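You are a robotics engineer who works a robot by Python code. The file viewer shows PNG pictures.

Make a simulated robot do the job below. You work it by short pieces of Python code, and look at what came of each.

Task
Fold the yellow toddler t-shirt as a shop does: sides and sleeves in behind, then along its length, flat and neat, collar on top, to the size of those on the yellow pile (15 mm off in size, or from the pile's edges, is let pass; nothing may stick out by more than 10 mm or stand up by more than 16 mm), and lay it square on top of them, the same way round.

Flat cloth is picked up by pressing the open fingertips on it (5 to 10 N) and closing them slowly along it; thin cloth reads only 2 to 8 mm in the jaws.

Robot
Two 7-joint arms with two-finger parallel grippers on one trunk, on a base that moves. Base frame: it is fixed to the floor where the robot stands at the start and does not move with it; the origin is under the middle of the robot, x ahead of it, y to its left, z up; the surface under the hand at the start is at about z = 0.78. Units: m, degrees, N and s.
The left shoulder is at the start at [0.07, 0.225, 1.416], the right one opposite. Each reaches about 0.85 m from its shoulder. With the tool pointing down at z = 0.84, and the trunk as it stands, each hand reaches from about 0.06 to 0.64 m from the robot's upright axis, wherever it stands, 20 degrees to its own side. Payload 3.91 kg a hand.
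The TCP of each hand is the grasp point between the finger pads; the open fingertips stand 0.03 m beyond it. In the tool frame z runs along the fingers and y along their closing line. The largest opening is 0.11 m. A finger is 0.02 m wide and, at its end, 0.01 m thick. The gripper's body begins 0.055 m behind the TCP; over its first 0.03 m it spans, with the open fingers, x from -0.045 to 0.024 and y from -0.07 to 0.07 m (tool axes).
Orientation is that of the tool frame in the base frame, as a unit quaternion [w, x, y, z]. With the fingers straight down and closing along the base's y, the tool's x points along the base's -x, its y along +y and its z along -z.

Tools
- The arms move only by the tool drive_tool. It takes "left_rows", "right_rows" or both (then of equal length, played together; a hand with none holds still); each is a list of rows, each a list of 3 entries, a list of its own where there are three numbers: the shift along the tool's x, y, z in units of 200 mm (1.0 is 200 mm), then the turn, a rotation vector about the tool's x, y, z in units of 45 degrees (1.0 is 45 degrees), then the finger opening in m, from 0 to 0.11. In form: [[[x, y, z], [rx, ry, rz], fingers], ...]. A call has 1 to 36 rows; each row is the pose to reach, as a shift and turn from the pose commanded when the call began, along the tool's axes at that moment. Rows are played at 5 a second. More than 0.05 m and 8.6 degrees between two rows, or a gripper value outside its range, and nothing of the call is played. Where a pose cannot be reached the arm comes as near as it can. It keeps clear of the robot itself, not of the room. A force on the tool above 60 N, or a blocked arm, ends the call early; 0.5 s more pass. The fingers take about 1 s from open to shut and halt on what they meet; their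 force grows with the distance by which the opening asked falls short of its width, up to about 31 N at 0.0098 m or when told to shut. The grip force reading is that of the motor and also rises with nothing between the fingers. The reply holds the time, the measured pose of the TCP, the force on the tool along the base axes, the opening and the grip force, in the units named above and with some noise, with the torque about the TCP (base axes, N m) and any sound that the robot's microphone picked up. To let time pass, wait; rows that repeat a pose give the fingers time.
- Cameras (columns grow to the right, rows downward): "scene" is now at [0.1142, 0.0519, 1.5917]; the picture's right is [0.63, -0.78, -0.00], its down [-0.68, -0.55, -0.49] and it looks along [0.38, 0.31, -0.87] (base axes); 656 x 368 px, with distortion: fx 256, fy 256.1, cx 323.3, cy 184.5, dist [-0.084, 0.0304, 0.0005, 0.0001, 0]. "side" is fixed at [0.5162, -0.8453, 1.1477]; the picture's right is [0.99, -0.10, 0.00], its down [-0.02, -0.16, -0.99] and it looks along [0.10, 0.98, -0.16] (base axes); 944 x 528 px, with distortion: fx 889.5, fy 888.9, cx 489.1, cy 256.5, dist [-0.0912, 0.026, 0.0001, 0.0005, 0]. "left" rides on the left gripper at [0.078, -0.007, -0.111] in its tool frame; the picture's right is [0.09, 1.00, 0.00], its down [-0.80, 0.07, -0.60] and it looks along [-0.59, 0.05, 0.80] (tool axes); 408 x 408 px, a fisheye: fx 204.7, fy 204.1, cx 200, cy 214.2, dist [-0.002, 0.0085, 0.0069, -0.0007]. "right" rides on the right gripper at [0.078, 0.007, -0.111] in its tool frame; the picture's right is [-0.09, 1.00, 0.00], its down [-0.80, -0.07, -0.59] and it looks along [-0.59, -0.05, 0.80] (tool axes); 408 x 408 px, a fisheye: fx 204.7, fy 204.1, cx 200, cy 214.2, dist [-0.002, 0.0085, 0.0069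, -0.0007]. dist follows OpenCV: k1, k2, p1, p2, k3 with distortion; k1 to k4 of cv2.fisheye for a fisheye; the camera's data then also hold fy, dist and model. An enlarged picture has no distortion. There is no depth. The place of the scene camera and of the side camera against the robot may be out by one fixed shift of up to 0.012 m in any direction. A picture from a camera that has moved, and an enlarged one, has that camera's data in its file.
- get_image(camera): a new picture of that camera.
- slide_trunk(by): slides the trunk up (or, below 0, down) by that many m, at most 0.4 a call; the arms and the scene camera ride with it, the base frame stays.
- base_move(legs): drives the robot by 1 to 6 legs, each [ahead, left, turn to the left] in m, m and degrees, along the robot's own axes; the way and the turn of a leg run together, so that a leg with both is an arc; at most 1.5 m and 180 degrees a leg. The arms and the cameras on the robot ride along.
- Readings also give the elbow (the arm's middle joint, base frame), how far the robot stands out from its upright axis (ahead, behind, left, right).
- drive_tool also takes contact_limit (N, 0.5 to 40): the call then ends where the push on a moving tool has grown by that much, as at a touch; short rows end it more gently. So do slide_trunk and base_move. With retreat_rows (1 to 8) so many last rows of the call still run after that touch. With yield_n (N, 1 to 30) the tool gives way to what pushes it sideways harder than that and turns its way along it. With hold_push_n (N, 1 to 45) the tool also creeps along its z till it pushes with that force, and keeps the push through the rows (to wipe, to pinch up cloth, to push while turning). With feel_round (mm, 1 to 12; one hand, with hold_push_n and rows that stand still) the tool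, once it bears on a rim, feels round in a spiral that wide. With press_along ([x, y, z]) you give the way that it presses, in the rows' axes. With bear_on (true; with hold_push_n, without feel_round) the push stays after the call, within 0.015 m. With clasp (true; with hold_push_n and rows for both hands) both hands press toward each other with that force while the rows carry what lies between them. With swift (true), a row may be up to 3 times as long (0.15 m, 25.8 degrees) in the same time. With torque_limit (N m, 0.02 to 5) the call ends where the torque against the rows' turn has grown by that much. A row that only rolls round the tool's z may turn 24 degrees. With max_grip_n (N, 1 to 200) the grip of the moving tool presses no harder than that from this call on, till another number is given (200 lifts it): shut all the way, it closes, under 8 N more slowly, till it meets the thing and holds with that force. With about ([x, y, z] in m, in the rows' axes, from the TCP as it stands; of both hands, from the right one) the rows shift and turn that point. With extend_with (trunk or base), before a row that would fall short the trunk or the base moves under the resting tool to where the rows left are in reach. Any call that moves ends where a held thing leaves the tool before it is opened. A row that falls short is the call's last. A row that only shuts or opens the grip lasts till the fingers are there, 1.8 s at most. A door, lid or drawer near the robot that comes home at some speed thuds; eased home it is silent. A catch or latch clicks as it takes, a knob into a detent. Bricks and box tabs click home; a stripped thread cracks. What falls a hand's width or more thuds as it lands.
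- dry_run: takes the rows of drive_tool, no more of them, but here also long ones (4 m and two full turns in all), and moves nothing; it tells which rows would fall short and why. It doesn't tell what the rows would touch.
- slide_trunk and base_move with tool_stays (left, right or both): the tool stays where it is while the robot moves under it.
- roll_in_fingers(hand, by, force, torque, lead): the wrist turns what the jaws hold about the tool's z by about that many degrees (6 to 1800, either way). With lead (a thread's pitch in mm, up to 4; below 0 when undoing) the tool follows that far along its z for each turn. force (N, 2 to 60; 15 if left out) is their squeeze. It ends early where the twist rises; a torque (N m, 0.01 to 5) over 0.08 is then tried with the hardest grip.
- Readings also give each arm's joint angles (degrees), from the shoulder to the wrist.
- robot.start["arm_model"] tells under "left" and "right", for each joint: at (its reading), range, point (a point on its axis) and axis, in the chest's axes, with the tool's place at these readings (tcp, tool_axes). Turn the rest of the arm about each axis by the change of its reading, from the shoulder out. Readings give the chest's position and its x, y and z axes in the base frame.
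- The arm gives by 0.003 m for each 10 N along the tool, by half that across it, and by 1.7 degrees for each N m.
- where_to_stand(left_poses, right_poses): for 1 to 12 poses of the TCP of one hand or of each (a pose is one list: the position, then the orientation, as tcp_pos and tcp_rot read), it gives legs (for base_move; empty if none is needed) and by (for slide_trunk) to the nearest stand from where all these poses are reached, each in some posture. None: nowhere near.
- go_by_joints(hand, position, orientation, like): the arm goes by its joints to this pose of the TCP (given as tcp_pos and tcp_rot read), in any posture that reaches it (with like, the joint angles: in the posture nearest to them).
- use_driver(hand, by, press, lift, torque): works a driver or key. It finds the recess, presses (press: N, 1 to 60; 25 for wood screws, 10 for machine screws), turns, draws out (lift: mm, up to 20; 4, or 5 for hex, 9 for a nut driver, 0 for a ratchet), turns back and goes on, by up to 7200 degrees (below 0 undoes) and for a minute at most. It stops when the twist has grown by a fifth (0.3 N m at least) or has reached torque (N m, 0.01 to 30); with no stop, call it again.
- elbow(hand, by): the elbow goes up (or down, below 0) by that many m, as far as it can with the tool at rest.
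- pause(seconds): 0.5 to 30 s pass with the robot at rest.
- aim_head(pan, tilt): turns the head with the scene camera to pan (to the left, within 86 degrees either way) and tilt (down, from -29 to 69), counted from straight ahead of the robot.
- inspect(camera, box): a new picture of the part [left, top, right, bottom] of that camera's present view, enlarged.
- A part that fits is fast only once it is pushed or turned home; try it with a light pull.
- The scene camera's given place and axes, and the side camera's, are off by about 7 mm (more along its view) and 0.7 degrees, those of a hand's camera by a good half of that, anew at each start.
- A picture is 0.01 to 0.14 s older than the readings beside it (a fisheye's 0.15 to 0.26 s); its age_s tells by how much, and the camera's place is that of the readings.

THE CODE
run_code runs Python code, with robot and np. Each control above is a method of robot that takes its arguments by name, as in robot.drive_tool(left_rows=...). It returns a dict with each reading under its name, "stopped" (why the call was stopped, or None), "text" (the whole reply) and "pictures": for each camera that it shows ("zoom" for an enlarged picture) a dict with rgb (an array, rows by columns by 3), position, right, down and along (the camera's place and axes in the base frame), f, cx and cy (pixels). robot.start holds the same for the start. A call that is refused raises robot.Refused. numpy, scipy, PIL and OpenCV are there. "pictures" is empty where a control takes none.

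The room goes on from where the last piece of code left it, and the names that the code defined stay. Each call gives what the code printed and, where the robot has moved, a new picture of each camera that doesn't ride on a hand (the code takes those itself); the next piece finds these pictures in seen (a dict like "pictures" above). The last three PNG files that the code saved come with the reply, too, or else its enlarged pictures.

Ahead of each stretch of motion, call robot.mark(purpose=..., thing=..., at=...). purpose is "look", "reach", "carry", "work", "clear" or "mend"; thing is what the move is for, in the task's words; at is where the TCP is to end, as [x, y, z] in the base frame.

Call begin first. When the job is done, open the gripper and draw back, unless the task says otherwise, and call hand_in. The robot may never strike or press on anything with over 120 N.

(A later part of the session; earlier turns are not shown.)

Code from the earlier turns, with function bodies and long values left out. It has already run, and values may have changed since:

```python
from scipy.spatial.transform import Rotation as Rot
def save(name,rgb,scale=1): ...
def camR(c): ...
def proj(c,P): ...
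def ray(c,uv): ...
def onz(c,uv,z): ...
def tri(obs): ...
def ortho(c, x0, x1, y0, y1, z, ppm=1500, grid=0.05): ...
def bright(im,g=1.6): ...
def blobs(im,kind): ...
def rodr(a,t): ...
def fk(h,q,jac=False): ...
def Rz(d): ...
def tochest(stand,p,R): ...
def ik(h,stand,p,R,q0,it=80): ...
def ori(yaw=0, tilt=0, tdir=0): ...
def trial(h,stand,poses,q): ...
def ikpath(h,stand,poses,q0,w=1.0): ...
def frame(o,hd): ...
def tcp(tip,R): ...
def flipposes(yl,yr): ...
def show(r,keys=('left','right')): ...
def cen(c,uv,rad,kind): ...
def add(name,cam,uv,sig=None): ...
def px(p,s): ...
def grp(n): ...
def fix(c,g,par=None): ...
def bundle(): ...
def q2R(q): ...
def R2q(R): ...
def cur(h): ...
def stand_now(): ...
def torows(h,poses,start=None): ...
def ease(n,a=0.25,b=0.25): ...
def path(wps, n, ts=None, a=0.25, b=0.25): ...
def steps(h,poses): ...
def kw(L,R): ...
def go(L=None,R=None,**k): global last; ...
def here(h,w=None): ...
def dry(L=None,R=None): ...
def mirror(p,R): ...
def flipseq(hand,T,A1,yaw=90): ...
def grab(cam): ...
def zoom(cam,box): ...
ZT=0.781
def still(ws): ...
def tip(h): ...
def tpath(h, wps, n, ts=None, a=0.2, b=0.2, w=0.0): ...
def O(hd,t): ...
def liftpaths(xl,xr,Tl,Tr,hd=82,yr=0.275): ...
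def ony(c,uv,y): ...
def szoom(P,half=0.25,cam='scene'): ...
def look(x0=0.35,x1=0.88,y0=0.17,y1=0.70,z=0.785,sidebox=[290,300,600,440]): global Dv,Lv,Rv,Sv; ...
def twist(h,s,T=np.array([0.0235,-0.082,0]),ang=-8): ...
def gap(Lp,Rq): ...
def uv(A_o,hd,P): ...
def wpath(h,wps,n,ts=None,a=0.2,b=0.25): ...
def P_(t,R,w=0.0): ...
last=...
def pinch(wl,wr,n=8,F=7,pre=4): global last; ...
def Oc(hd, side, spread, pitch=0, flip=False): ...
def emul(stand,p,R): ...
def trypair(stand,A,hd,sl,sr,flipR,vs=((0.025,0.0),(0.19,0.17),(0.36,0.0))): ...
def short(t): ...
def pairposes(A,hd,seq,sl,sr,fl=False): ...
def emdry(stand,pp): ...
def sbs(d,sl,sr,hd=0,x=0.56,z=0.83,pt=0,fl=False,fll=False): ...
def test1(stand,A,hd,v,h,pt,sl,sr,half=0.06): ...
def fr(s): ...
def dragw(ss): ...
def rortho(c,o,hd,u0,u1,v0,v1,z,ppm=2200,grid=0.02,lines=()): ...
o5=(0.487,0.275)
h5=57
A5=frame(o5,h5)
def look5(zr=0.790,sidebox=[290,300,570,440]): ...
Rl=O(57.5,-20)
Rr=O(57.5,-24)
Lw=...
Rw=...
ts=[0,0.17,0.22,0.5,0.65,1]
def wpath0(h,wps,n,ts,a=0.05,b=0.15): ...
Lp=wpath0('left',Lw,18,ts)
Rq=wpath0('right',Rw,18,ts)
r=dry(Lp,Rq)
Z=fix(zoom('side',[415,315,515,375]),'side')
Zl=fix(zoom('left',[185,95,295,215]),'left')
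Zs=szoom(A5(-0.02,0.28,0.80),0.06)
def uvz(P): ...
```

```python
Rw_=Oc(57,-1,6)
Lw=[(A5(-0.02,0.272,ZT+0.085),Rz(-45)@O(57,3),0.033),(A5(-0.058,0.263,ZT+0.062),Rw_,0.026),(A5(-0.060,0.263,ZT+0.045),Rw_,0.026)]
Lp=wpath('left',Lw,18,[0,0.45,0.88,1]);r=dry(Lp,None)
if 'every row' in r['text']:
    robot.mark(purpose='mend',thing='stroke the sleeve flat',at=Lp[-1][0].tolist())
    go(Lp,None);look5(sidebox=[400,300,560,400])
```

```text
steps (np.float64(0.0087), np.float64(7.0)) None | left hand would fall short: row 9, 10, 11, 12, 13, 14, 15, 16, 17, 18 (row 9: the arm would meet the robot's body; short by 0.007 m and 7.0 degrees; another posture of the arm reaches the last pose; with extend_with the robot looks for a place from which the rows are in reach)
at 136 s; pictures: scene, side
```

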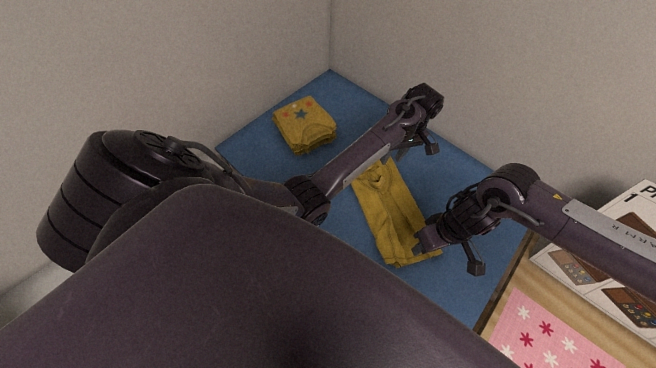

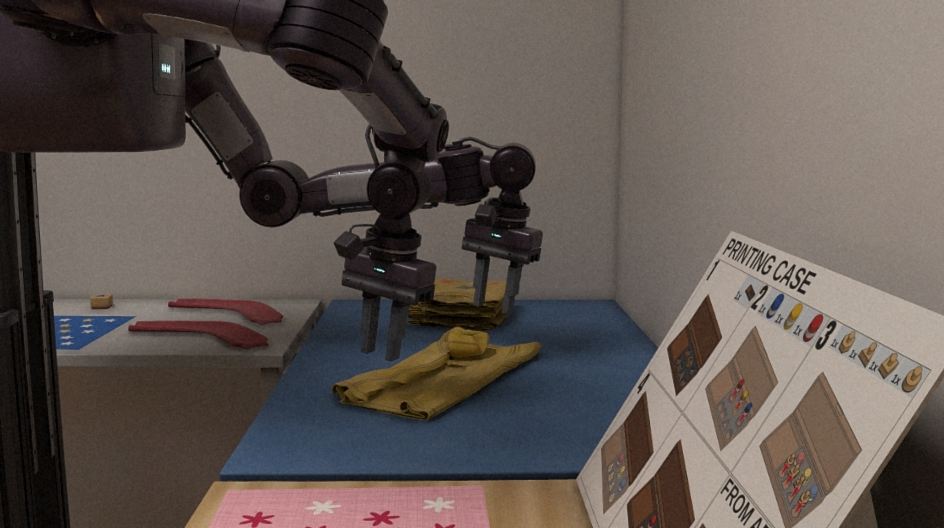

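```python
for sp,mid in ((14,16),(18,22),(10,22)):
    Rw_=Oc(57,-1,sp);Rm=Rot.from_rotvec(np.radians(mid)*np.array([np.sin(np.radians(-20)),-np.cos(np.radians(-20)),0])).as_matrix()@ori(20)
    Lw=[(A5(-0.02,0.272,ZT+0.078),Rm,0.033),(A5(-0.058,0.263,ZT+0.06),Rw_,0.026),(A5(-0.060,0.263,ZT+0.045),Rw_,0.026)]
    Lp=wpath('left',Lw,18,[0,0.45,0.88,1]);print(sp,mid,end=' ');r=dry(Lp+[P_(A5(-0.055,0.263,ZT+0.026),Rw_,0.026),P_(A5(0.06,0.26,ZT+0.016),Oc(57,-1,sp-8),0.026)],None)
```

```text
14 16 steps (np.float64(0.1195), np.float64(8.1)) None | every row is in reach
18 22 steps (np.float64(0.1194), np.float64(8.1)) None | left hand would fall short: row 13, 14, 15 (row 13: the arm would meet the robot's body; short by 0.004 m and 5.0 degrees; another posture of the arm reaches the last pose; with extend_with the robot looks for a place from which the rows are in reach)
10 22 steps (np.float64(0.1196), np.float64(8.3)) None | left hand would fall short: row 11, 12, 13, 14, 15, 16, 17, 18 (row 11: the arm would meet the robot's body; short by 0.006 m and 8.0 degrees; another posture of the arm reaches the last pose; with extend_with the robot looks for a place from which the rows are in reach)
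at 136 s; pictures: scene, side
```

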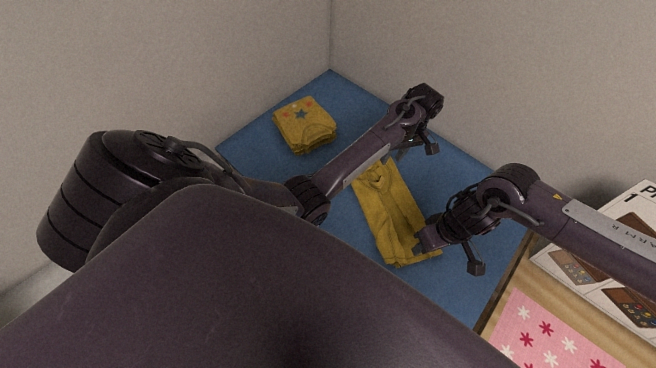

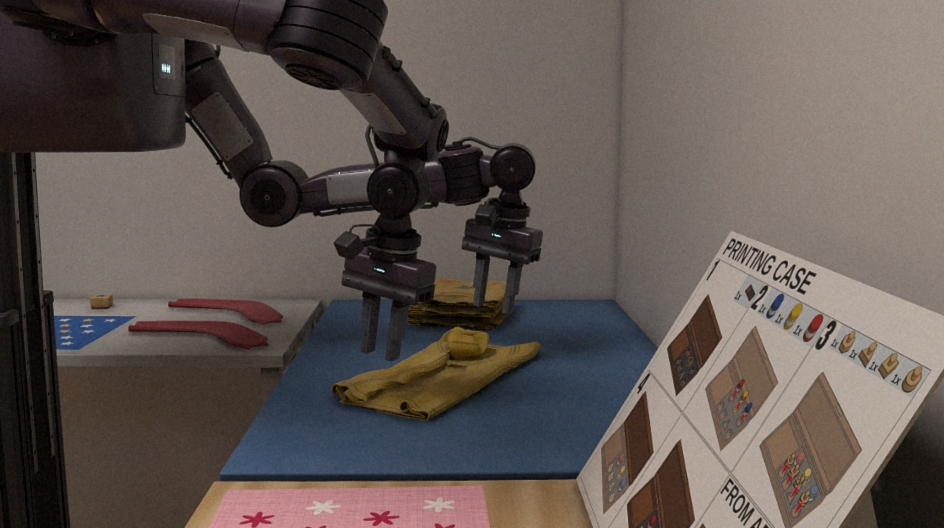

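```python
sp,mid=14,16
Rw_=Oc(57,-1,sp);Rm=Rot.from_rotvec(np.radians(mid)*np.array([np.sin(np.radians(-20)),-np.cos(np.radians(-20)),0])).as_matrix()@ori(20)
Lw=[(A5(-0.02,0.272,ZT+0.078),Rm,0.033),(A5(-0.058,0.263,ZT+0.06),Rw_,0.026),(A5(-0.060,0.263,ZT+0.045),Rw_,0.026)]
Lp=wpath('left',Lw,18,[0,0.45,0.88,1])
robot.mark(purpose='mend',thing='stroke the sleeve flat',at=Lp[-1][0].tolist())
go(Lp,None);look5(sidebox=[400,300,560,400])
```

```text
t 141.0 stopped: None
left pos [0.5732 0.5328 0.8548] rot [ 0.117  0.281  0.952 -0.036] F [0.2, 1.8, -0.8] w 0.0262 g 0.1 q [-2.5, -9.8, 6.7, 103.8, 6.7, -89.3, -47.9]
right pos [0.5004 0.2873 0.8806] rot [-0.035 -0.479  0.875  0.063] F [-1.5, -0.5, -0.9] w 0.0274 g 0.1 q [78.8, 20.9, -105.0, 94.3, -69.4, -4.0, 105.2]
base [0.1013, 0.3184, -0.0] chest [0.1064, 0.3207, 1.2958]
at 141 s; pictures: scene, side, b.png, c.png, a.png
```

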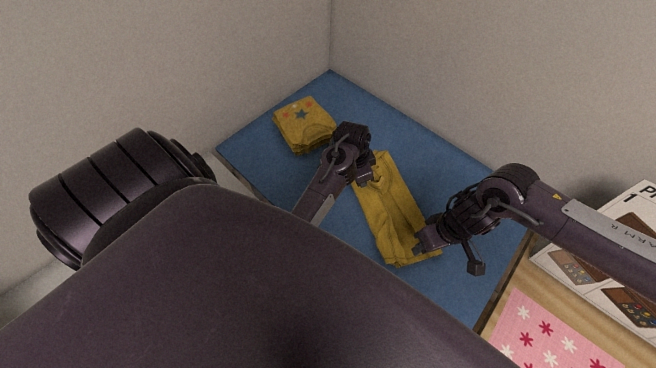

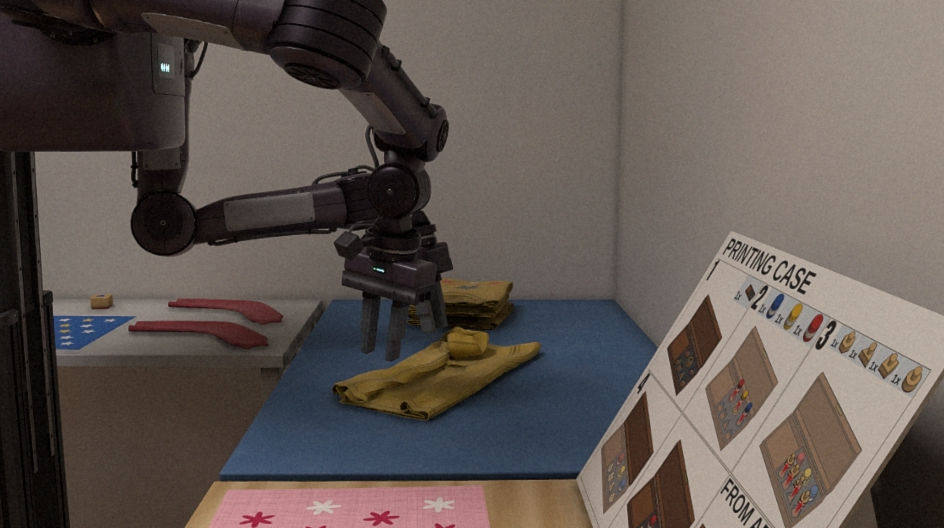

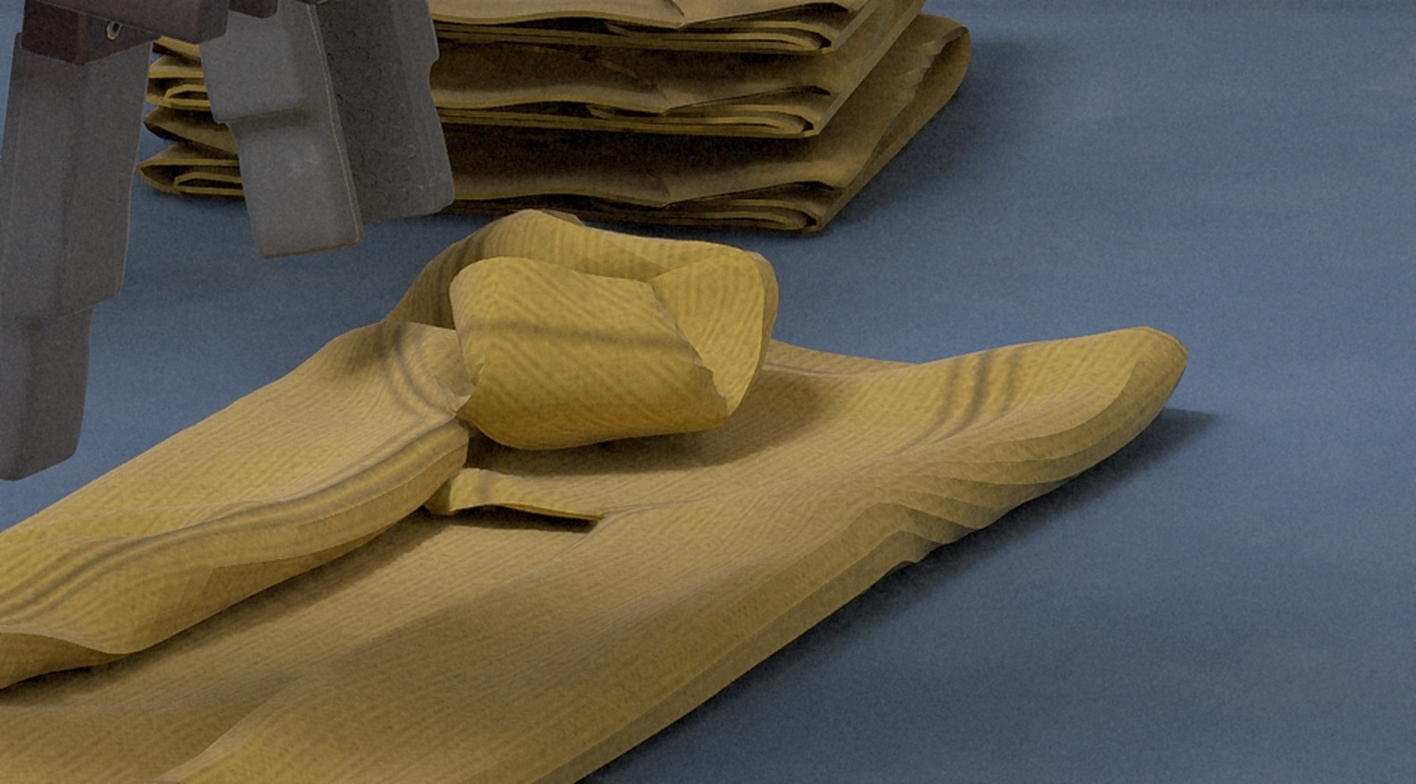

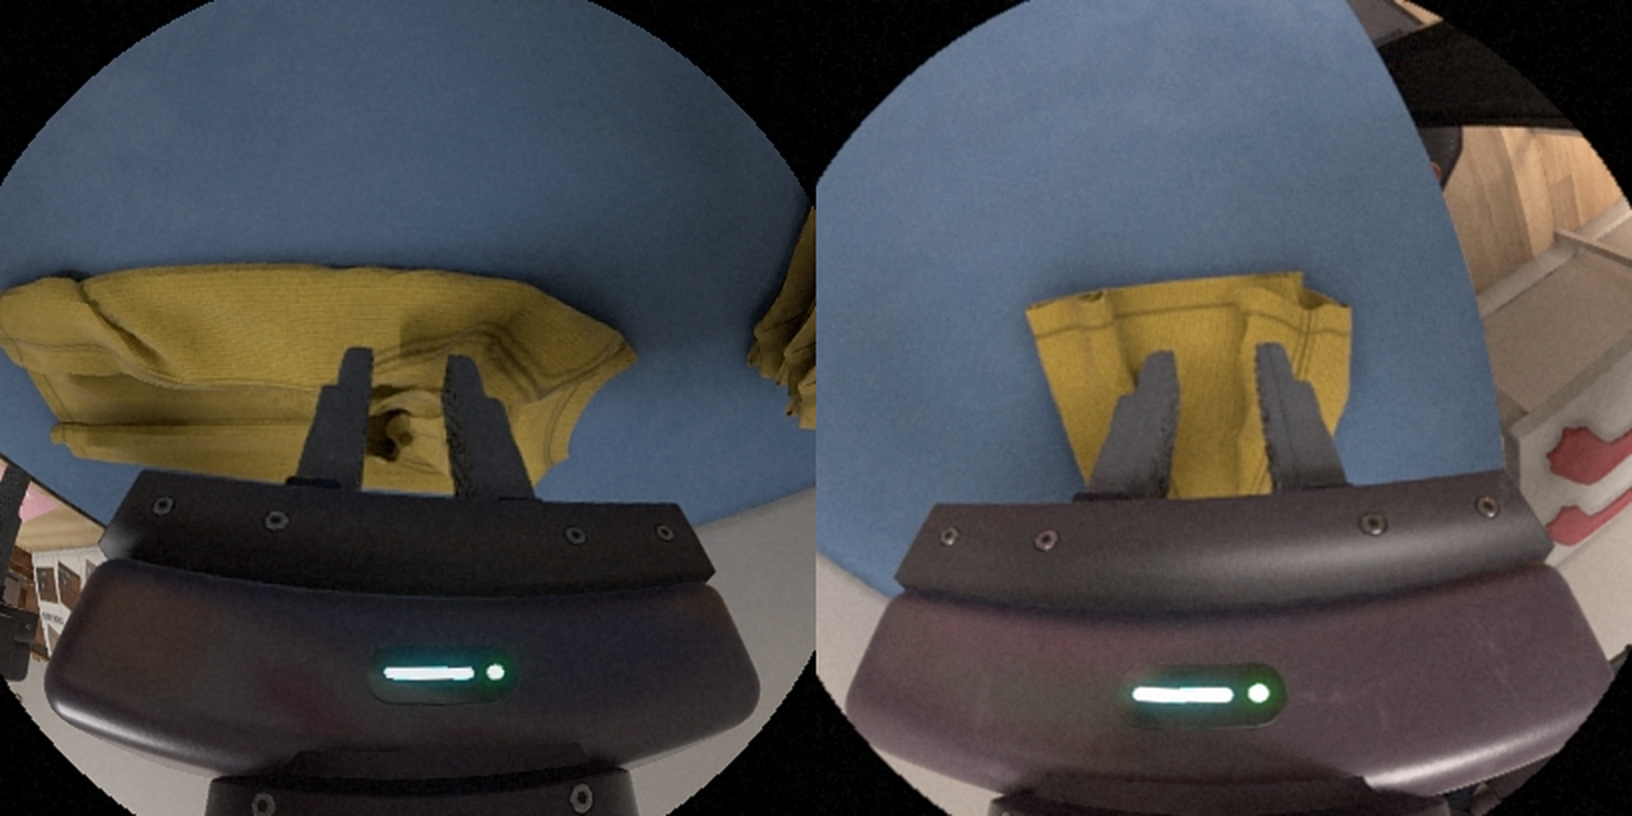

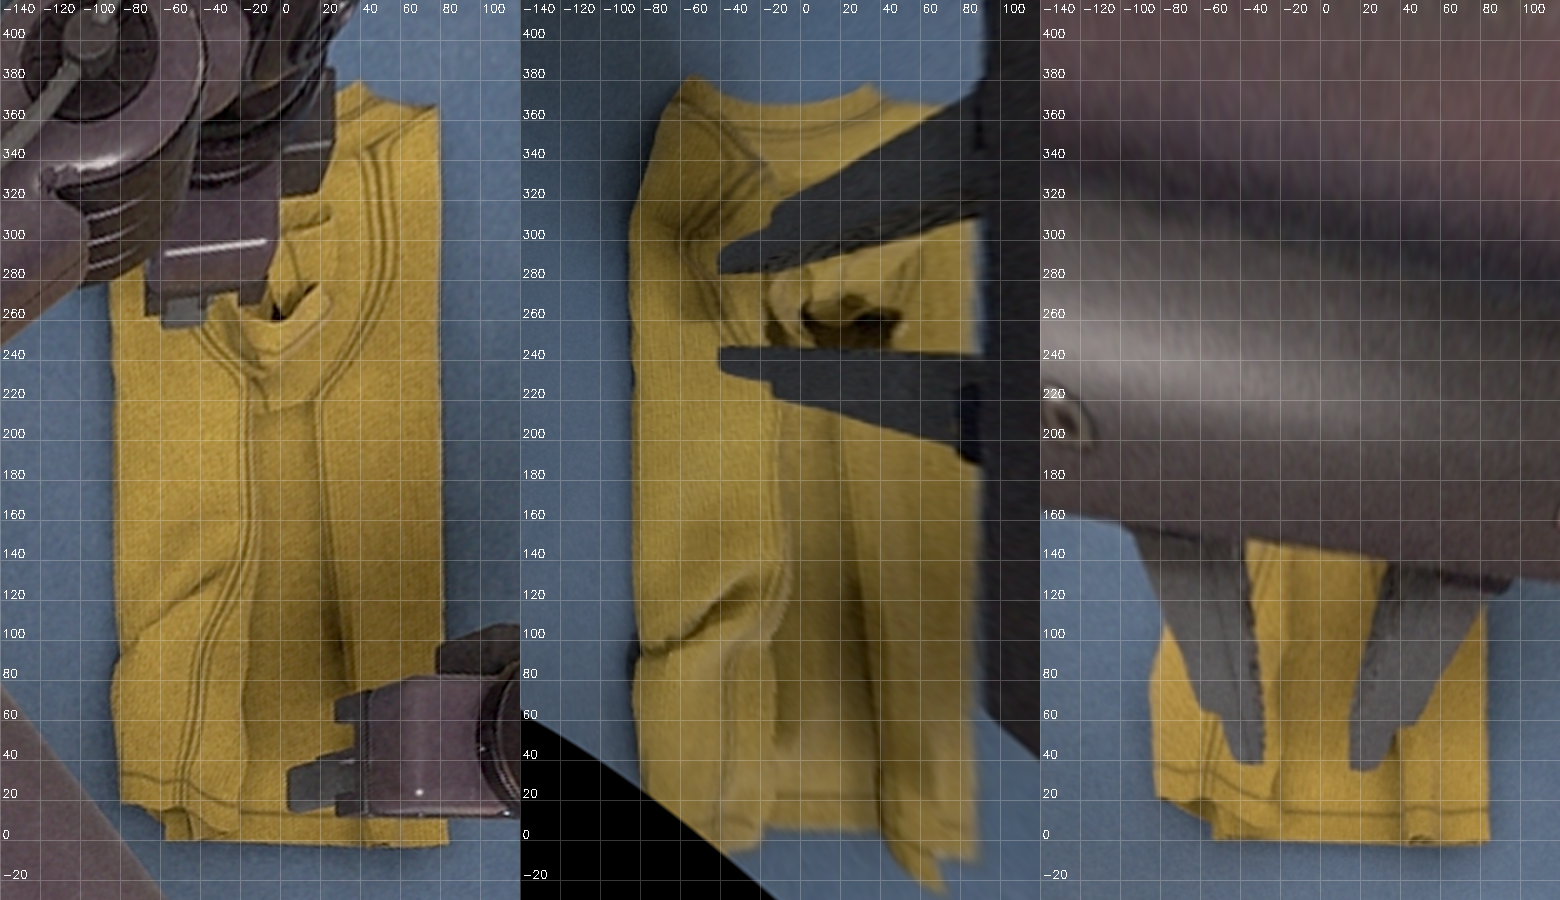

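```python
Lw=[(A5(-0.054,0.263,ZT+0.027),Oc(57,-1,13),0.026),(A5(-0.035,0.263,ZT+0.025),Oc(57,-1,12),0.026),(A5(-0.005,0.262,ZT+0.025),Oc(57,-1,9),0.026),(A5(0.028,0.260,ZT+0.020),Oc(57,-1,6),0.026)]
Lp=wpath('left',Lw,18,None,0.12,0.12);r=dry(Lp,None)
robot.mark(purpose='mend',thing='stroke the sleeve flat',at=Lp[-1][0].tolist())
go(Lp,None);look5(sidebox=[400,300,560,400])
```

```text
steps (np.float64(0.007), np.float64(0.6)) None | every row is in reach
t 144.9 stopped: None
left pos [0.6495 0.4794 0.831 ] rot [ 0.048  0.284  0.958 -0.012] F [-1.3, 0.2, -0.8] w 0.0262 g 0.1 q [15.5, -4.3, -6.6, 78.8, 11.0, -89.2, -36.7]
right pos [0.5006 0.2872 0.8805] rot [-0.035 -0.479  0.875  0.063] F [-1.5, -0.4, -0.9] w 0.0274 g 0.1 q [78.8, 21.0, -105.0, 94.5, -69.4, -4.1, 105.3]
base [0.1013, 0.3184, -0.0] chest [0.1072, 0.3204, 1.2958]
at 145 s; pictures: scene, side, b.png, c.png, a.png
```

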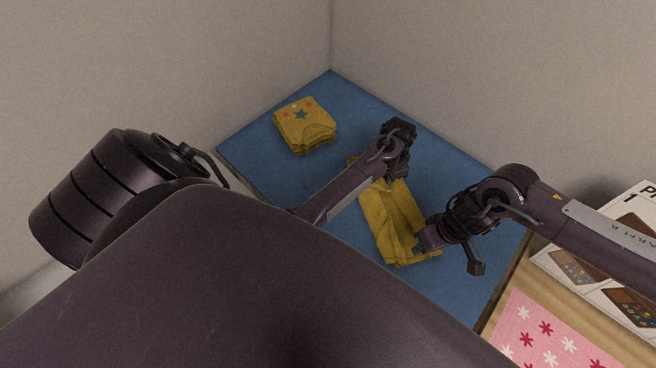

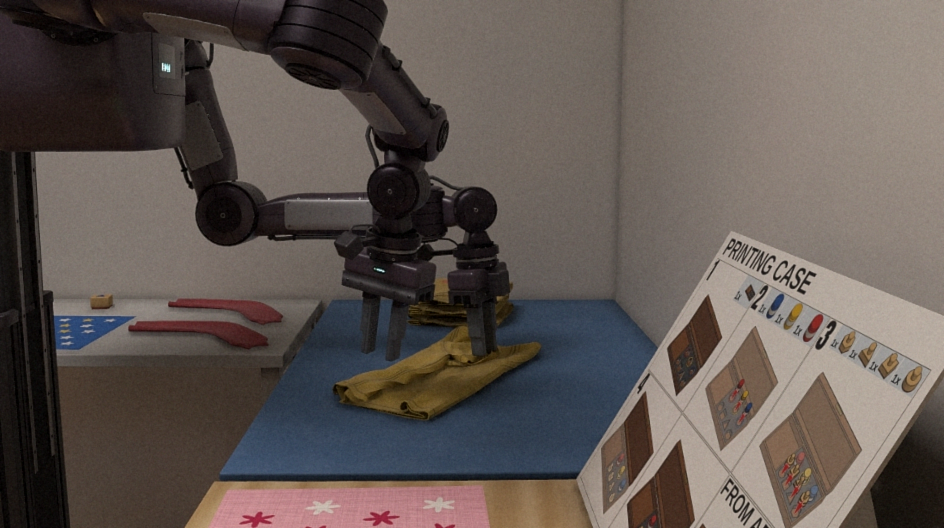

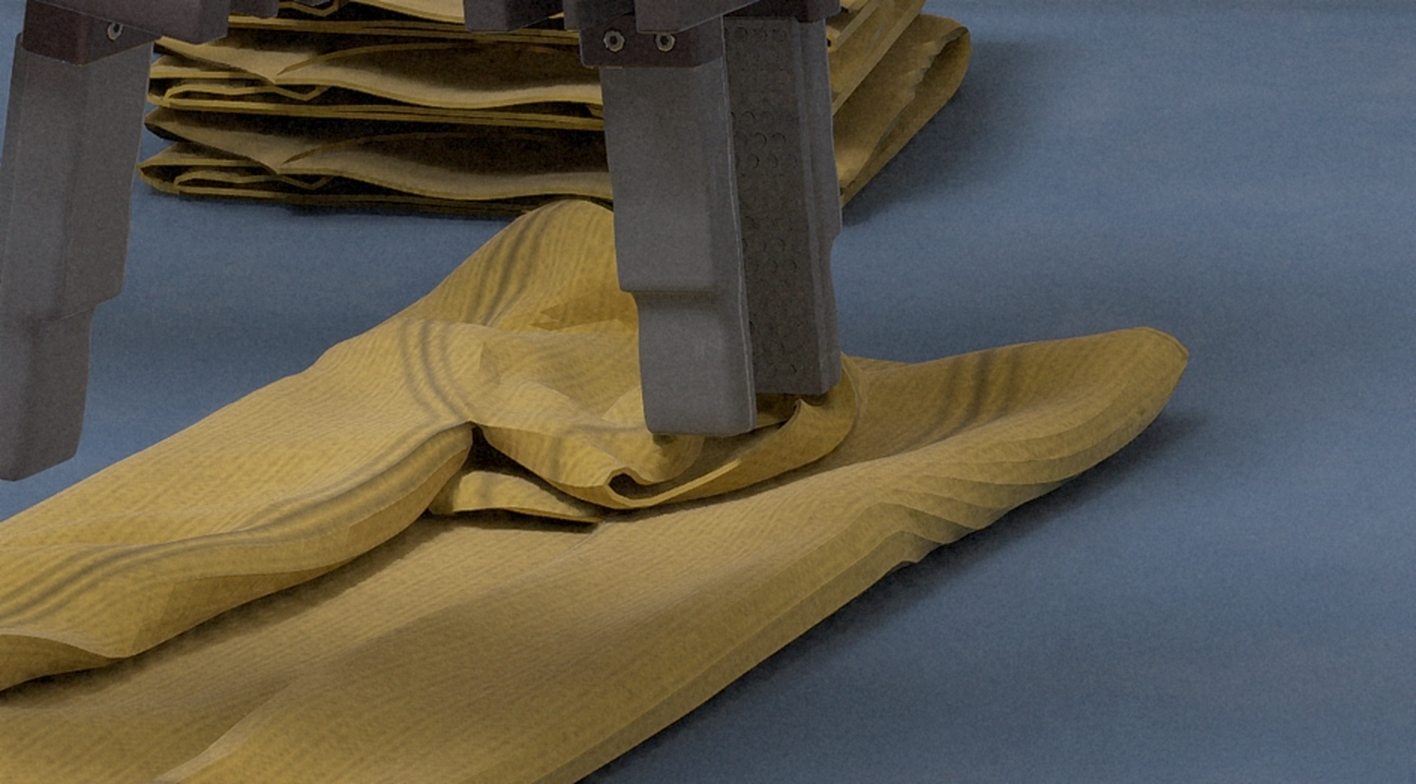

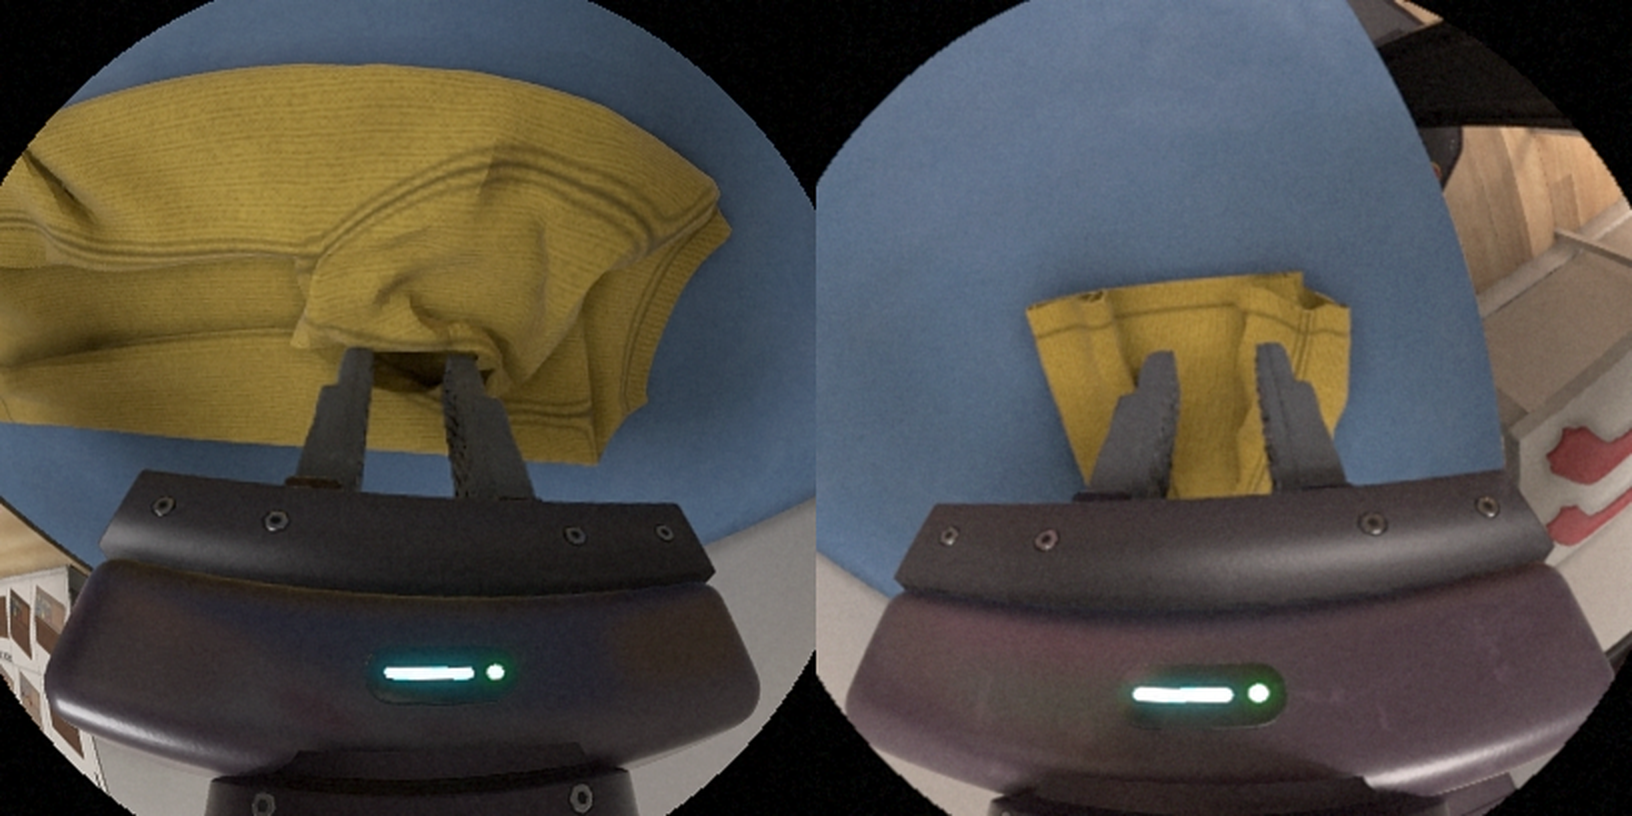

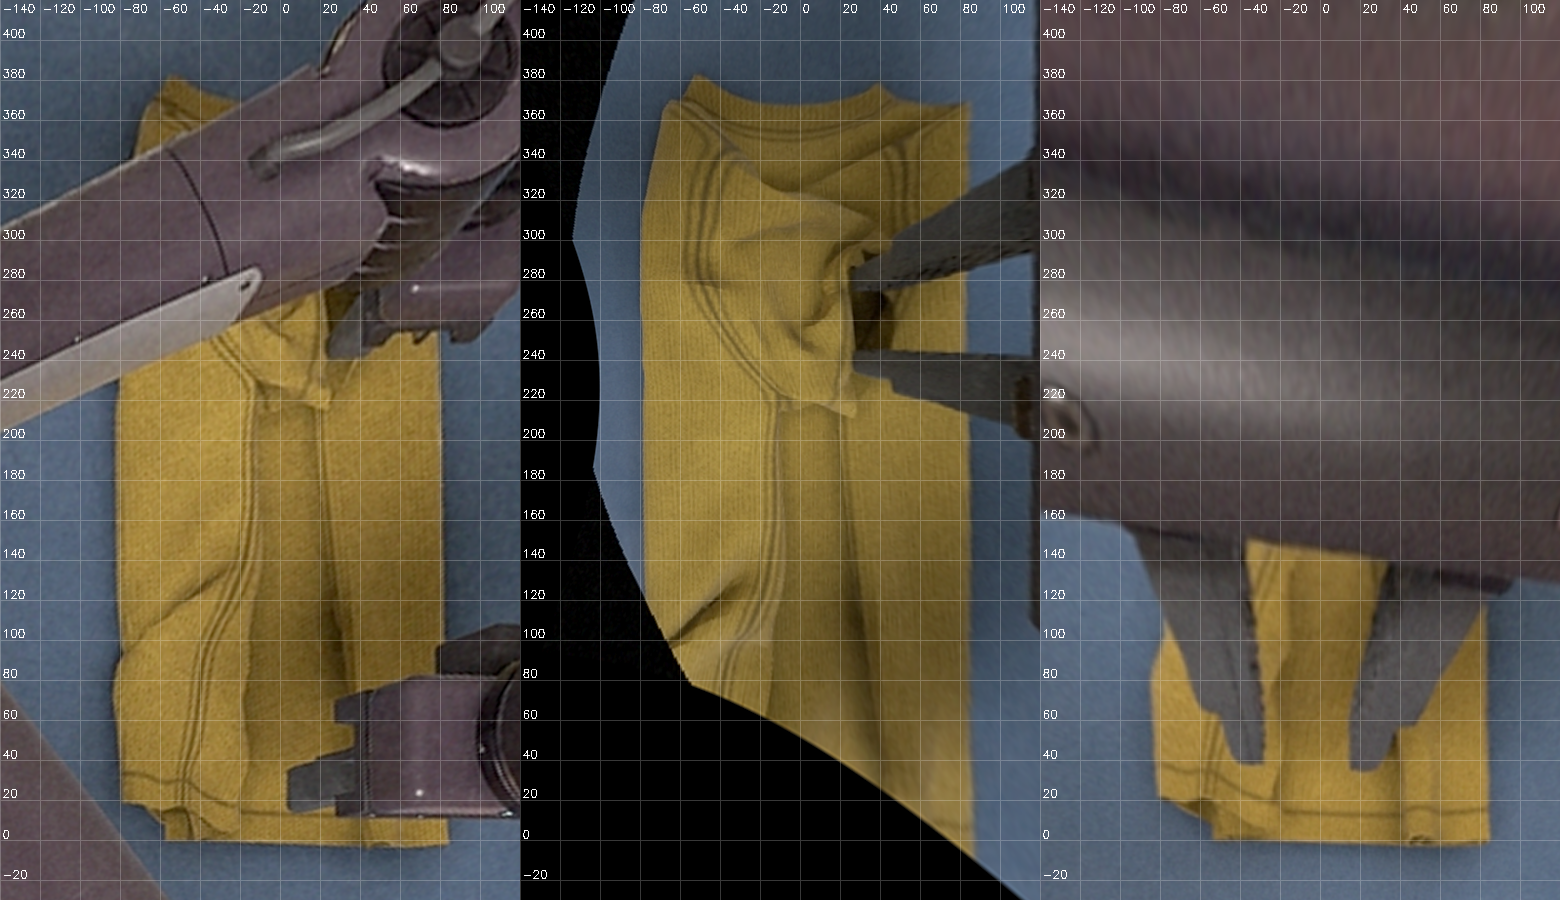

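```python
show(last)
```

```text
t 144.9 stopped: None
left pos [0.6495 0.4794 0.831 ] rot [ 0.048  0.284  0.958 -0.012] F [-1.3, 0.2, -0.8] w 0.0262 g 0.1 q [15.5, -4.3, -6.6, 78.8, 11.0, -89.2, -36.7]
right pos [0.5006 0.2872 0.8805] rot [-0.035 -0.479  0.875  0.063] F [-1.5, -0.4, -0.9] w 0.0274 g 0.1 q [78.8, 21.0, -105.0, 94.5, -69.4, -4.1, 105.3]
base [0.1013, 0.3184, -0.0] chest [0.1072, 0.3204, 1.2958]
at 145 s; pictures: none, as the robot has not moved
```

```python
look5()
print(last.keys())
```

```text
dict_keys(['stopped', 'text', 'time', 'left_tcp_pos', 'left_tcp_rot', 'left_contact_force', 'left_torque', 'left_width', 'left_grasp_force', 'left_joint angles', 'left_elbow', 'right_tcp_pos', 'right_tcp_rot', 'right_contact_force', 'right_torque', 'right_width', 'right_grasp_force', 'right_joint angles', 'right_elbow', "left joints allow a turn about the tool's z of", 'trunk travel left (down, up)', 'robot x, y, heading', 'stands out', 'chest position', 'chest axes', 'head pan, tilt', 'pictures'])
at 145 s; pictures: b.png, c.png, a.png
```

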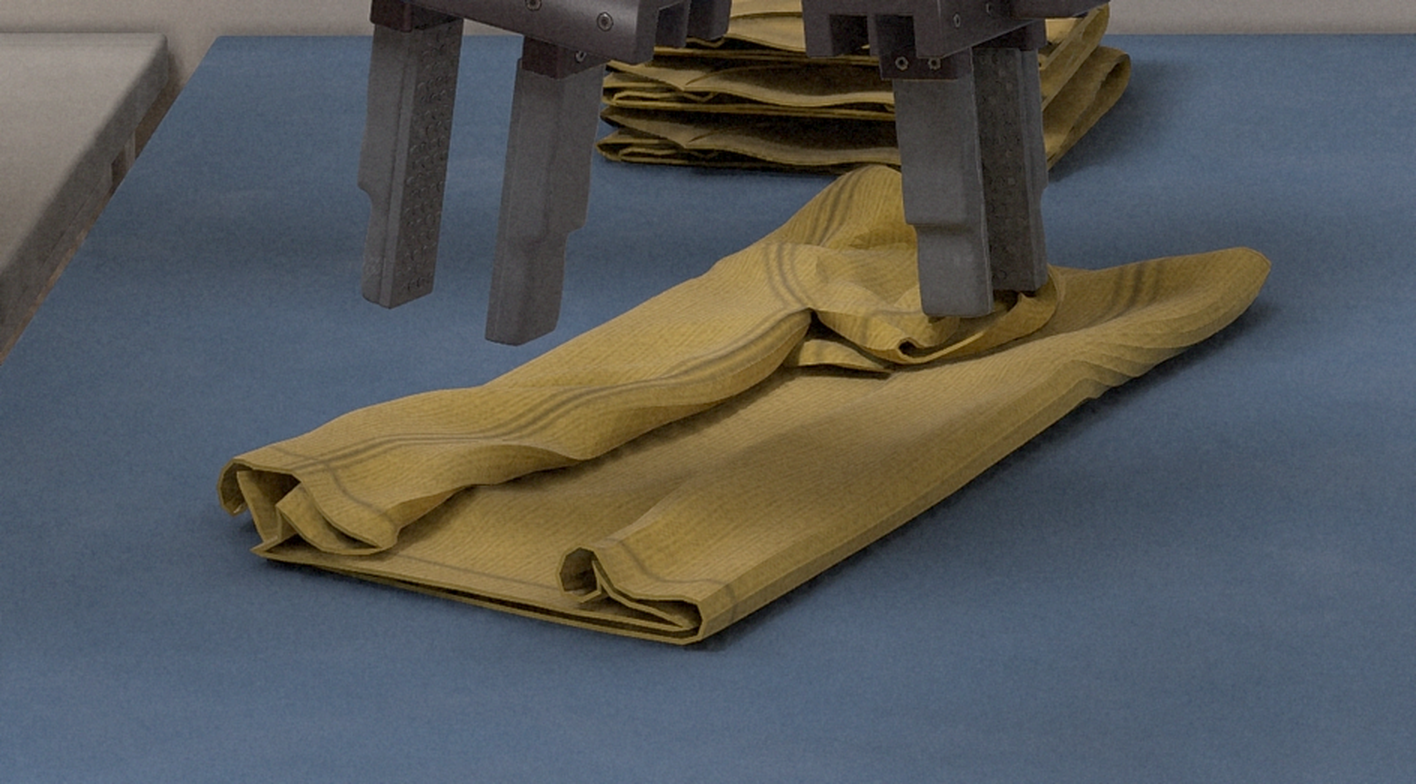

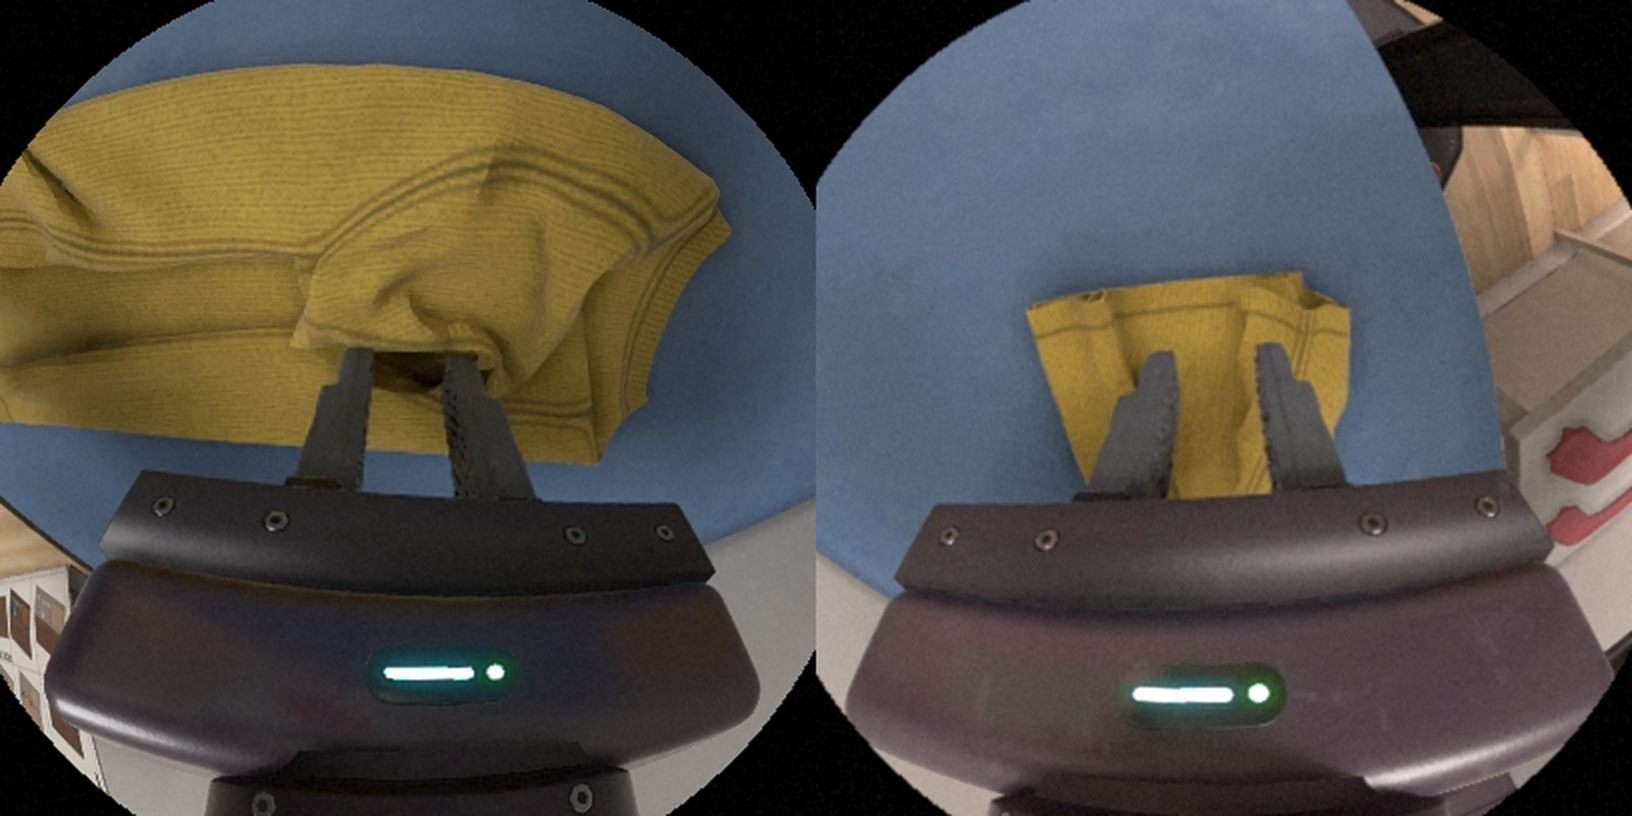

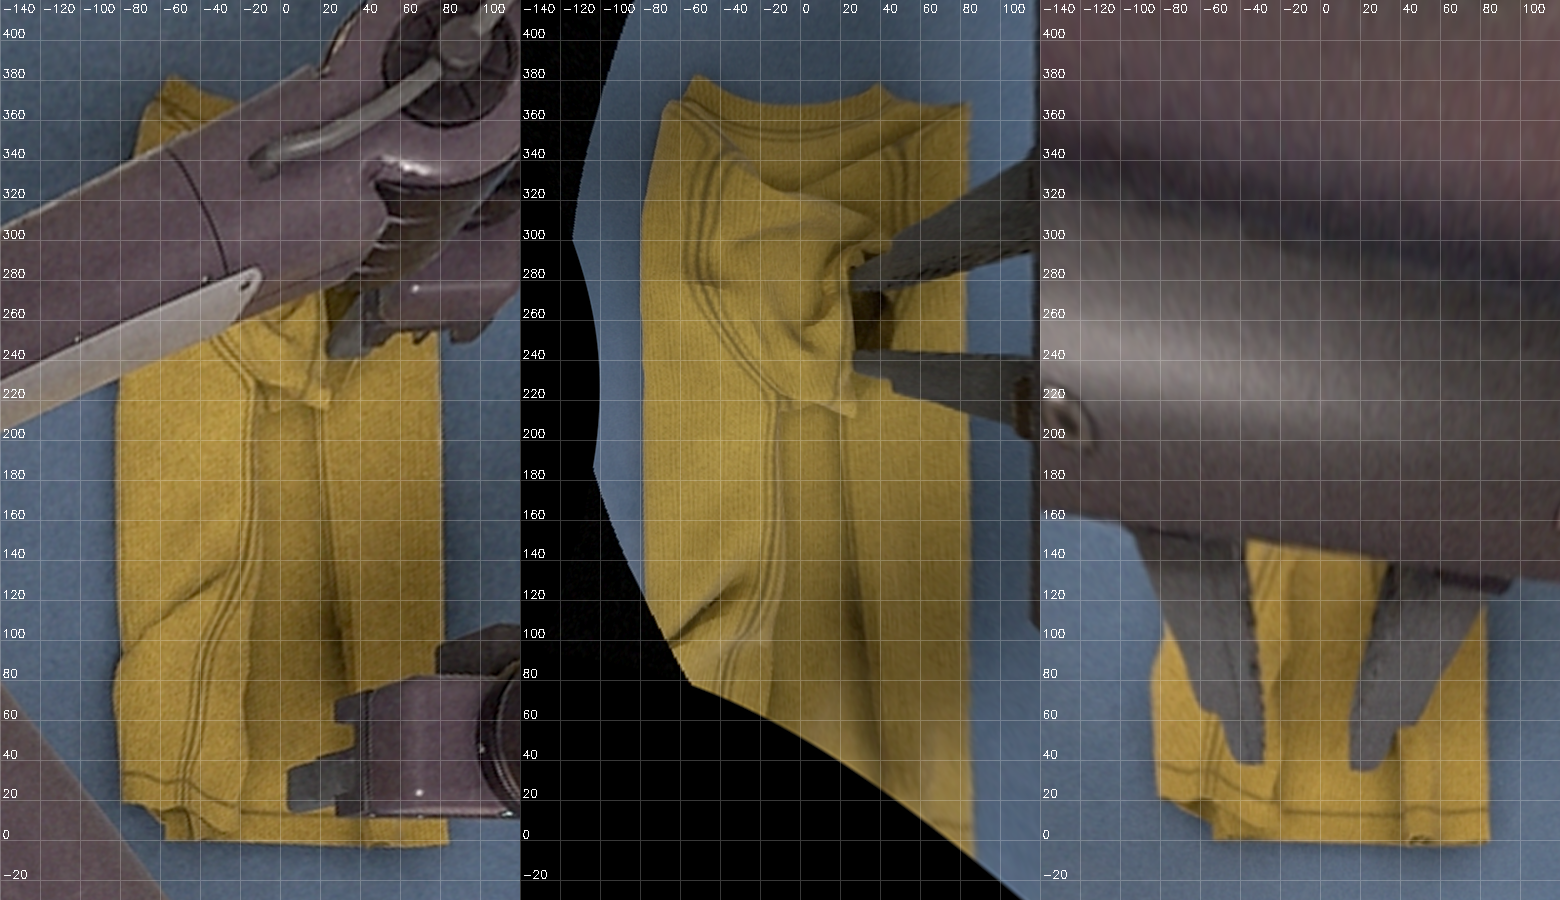

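```python
D1=fix(zoom('side',[420,320,550,390]),'side');save('a.png',bright(D1['rgb'],1.35),1.6)
D2=fix(zoom('side',[325,365,455,425]),'side');save('b.png',bright(D2['rgb'],1.35),1.6)
L1=fix(zoom('left',[120,50,380,240]),'left');save('c.png',bright(L1['rgb'],1.3),2)
print(D1['rgb'].shape,L1['rgb'].shape)
```

```text
(523, 944, 3) (408, 408, 3)
at 145 s; pictures: a.png, b.png, c.png
```

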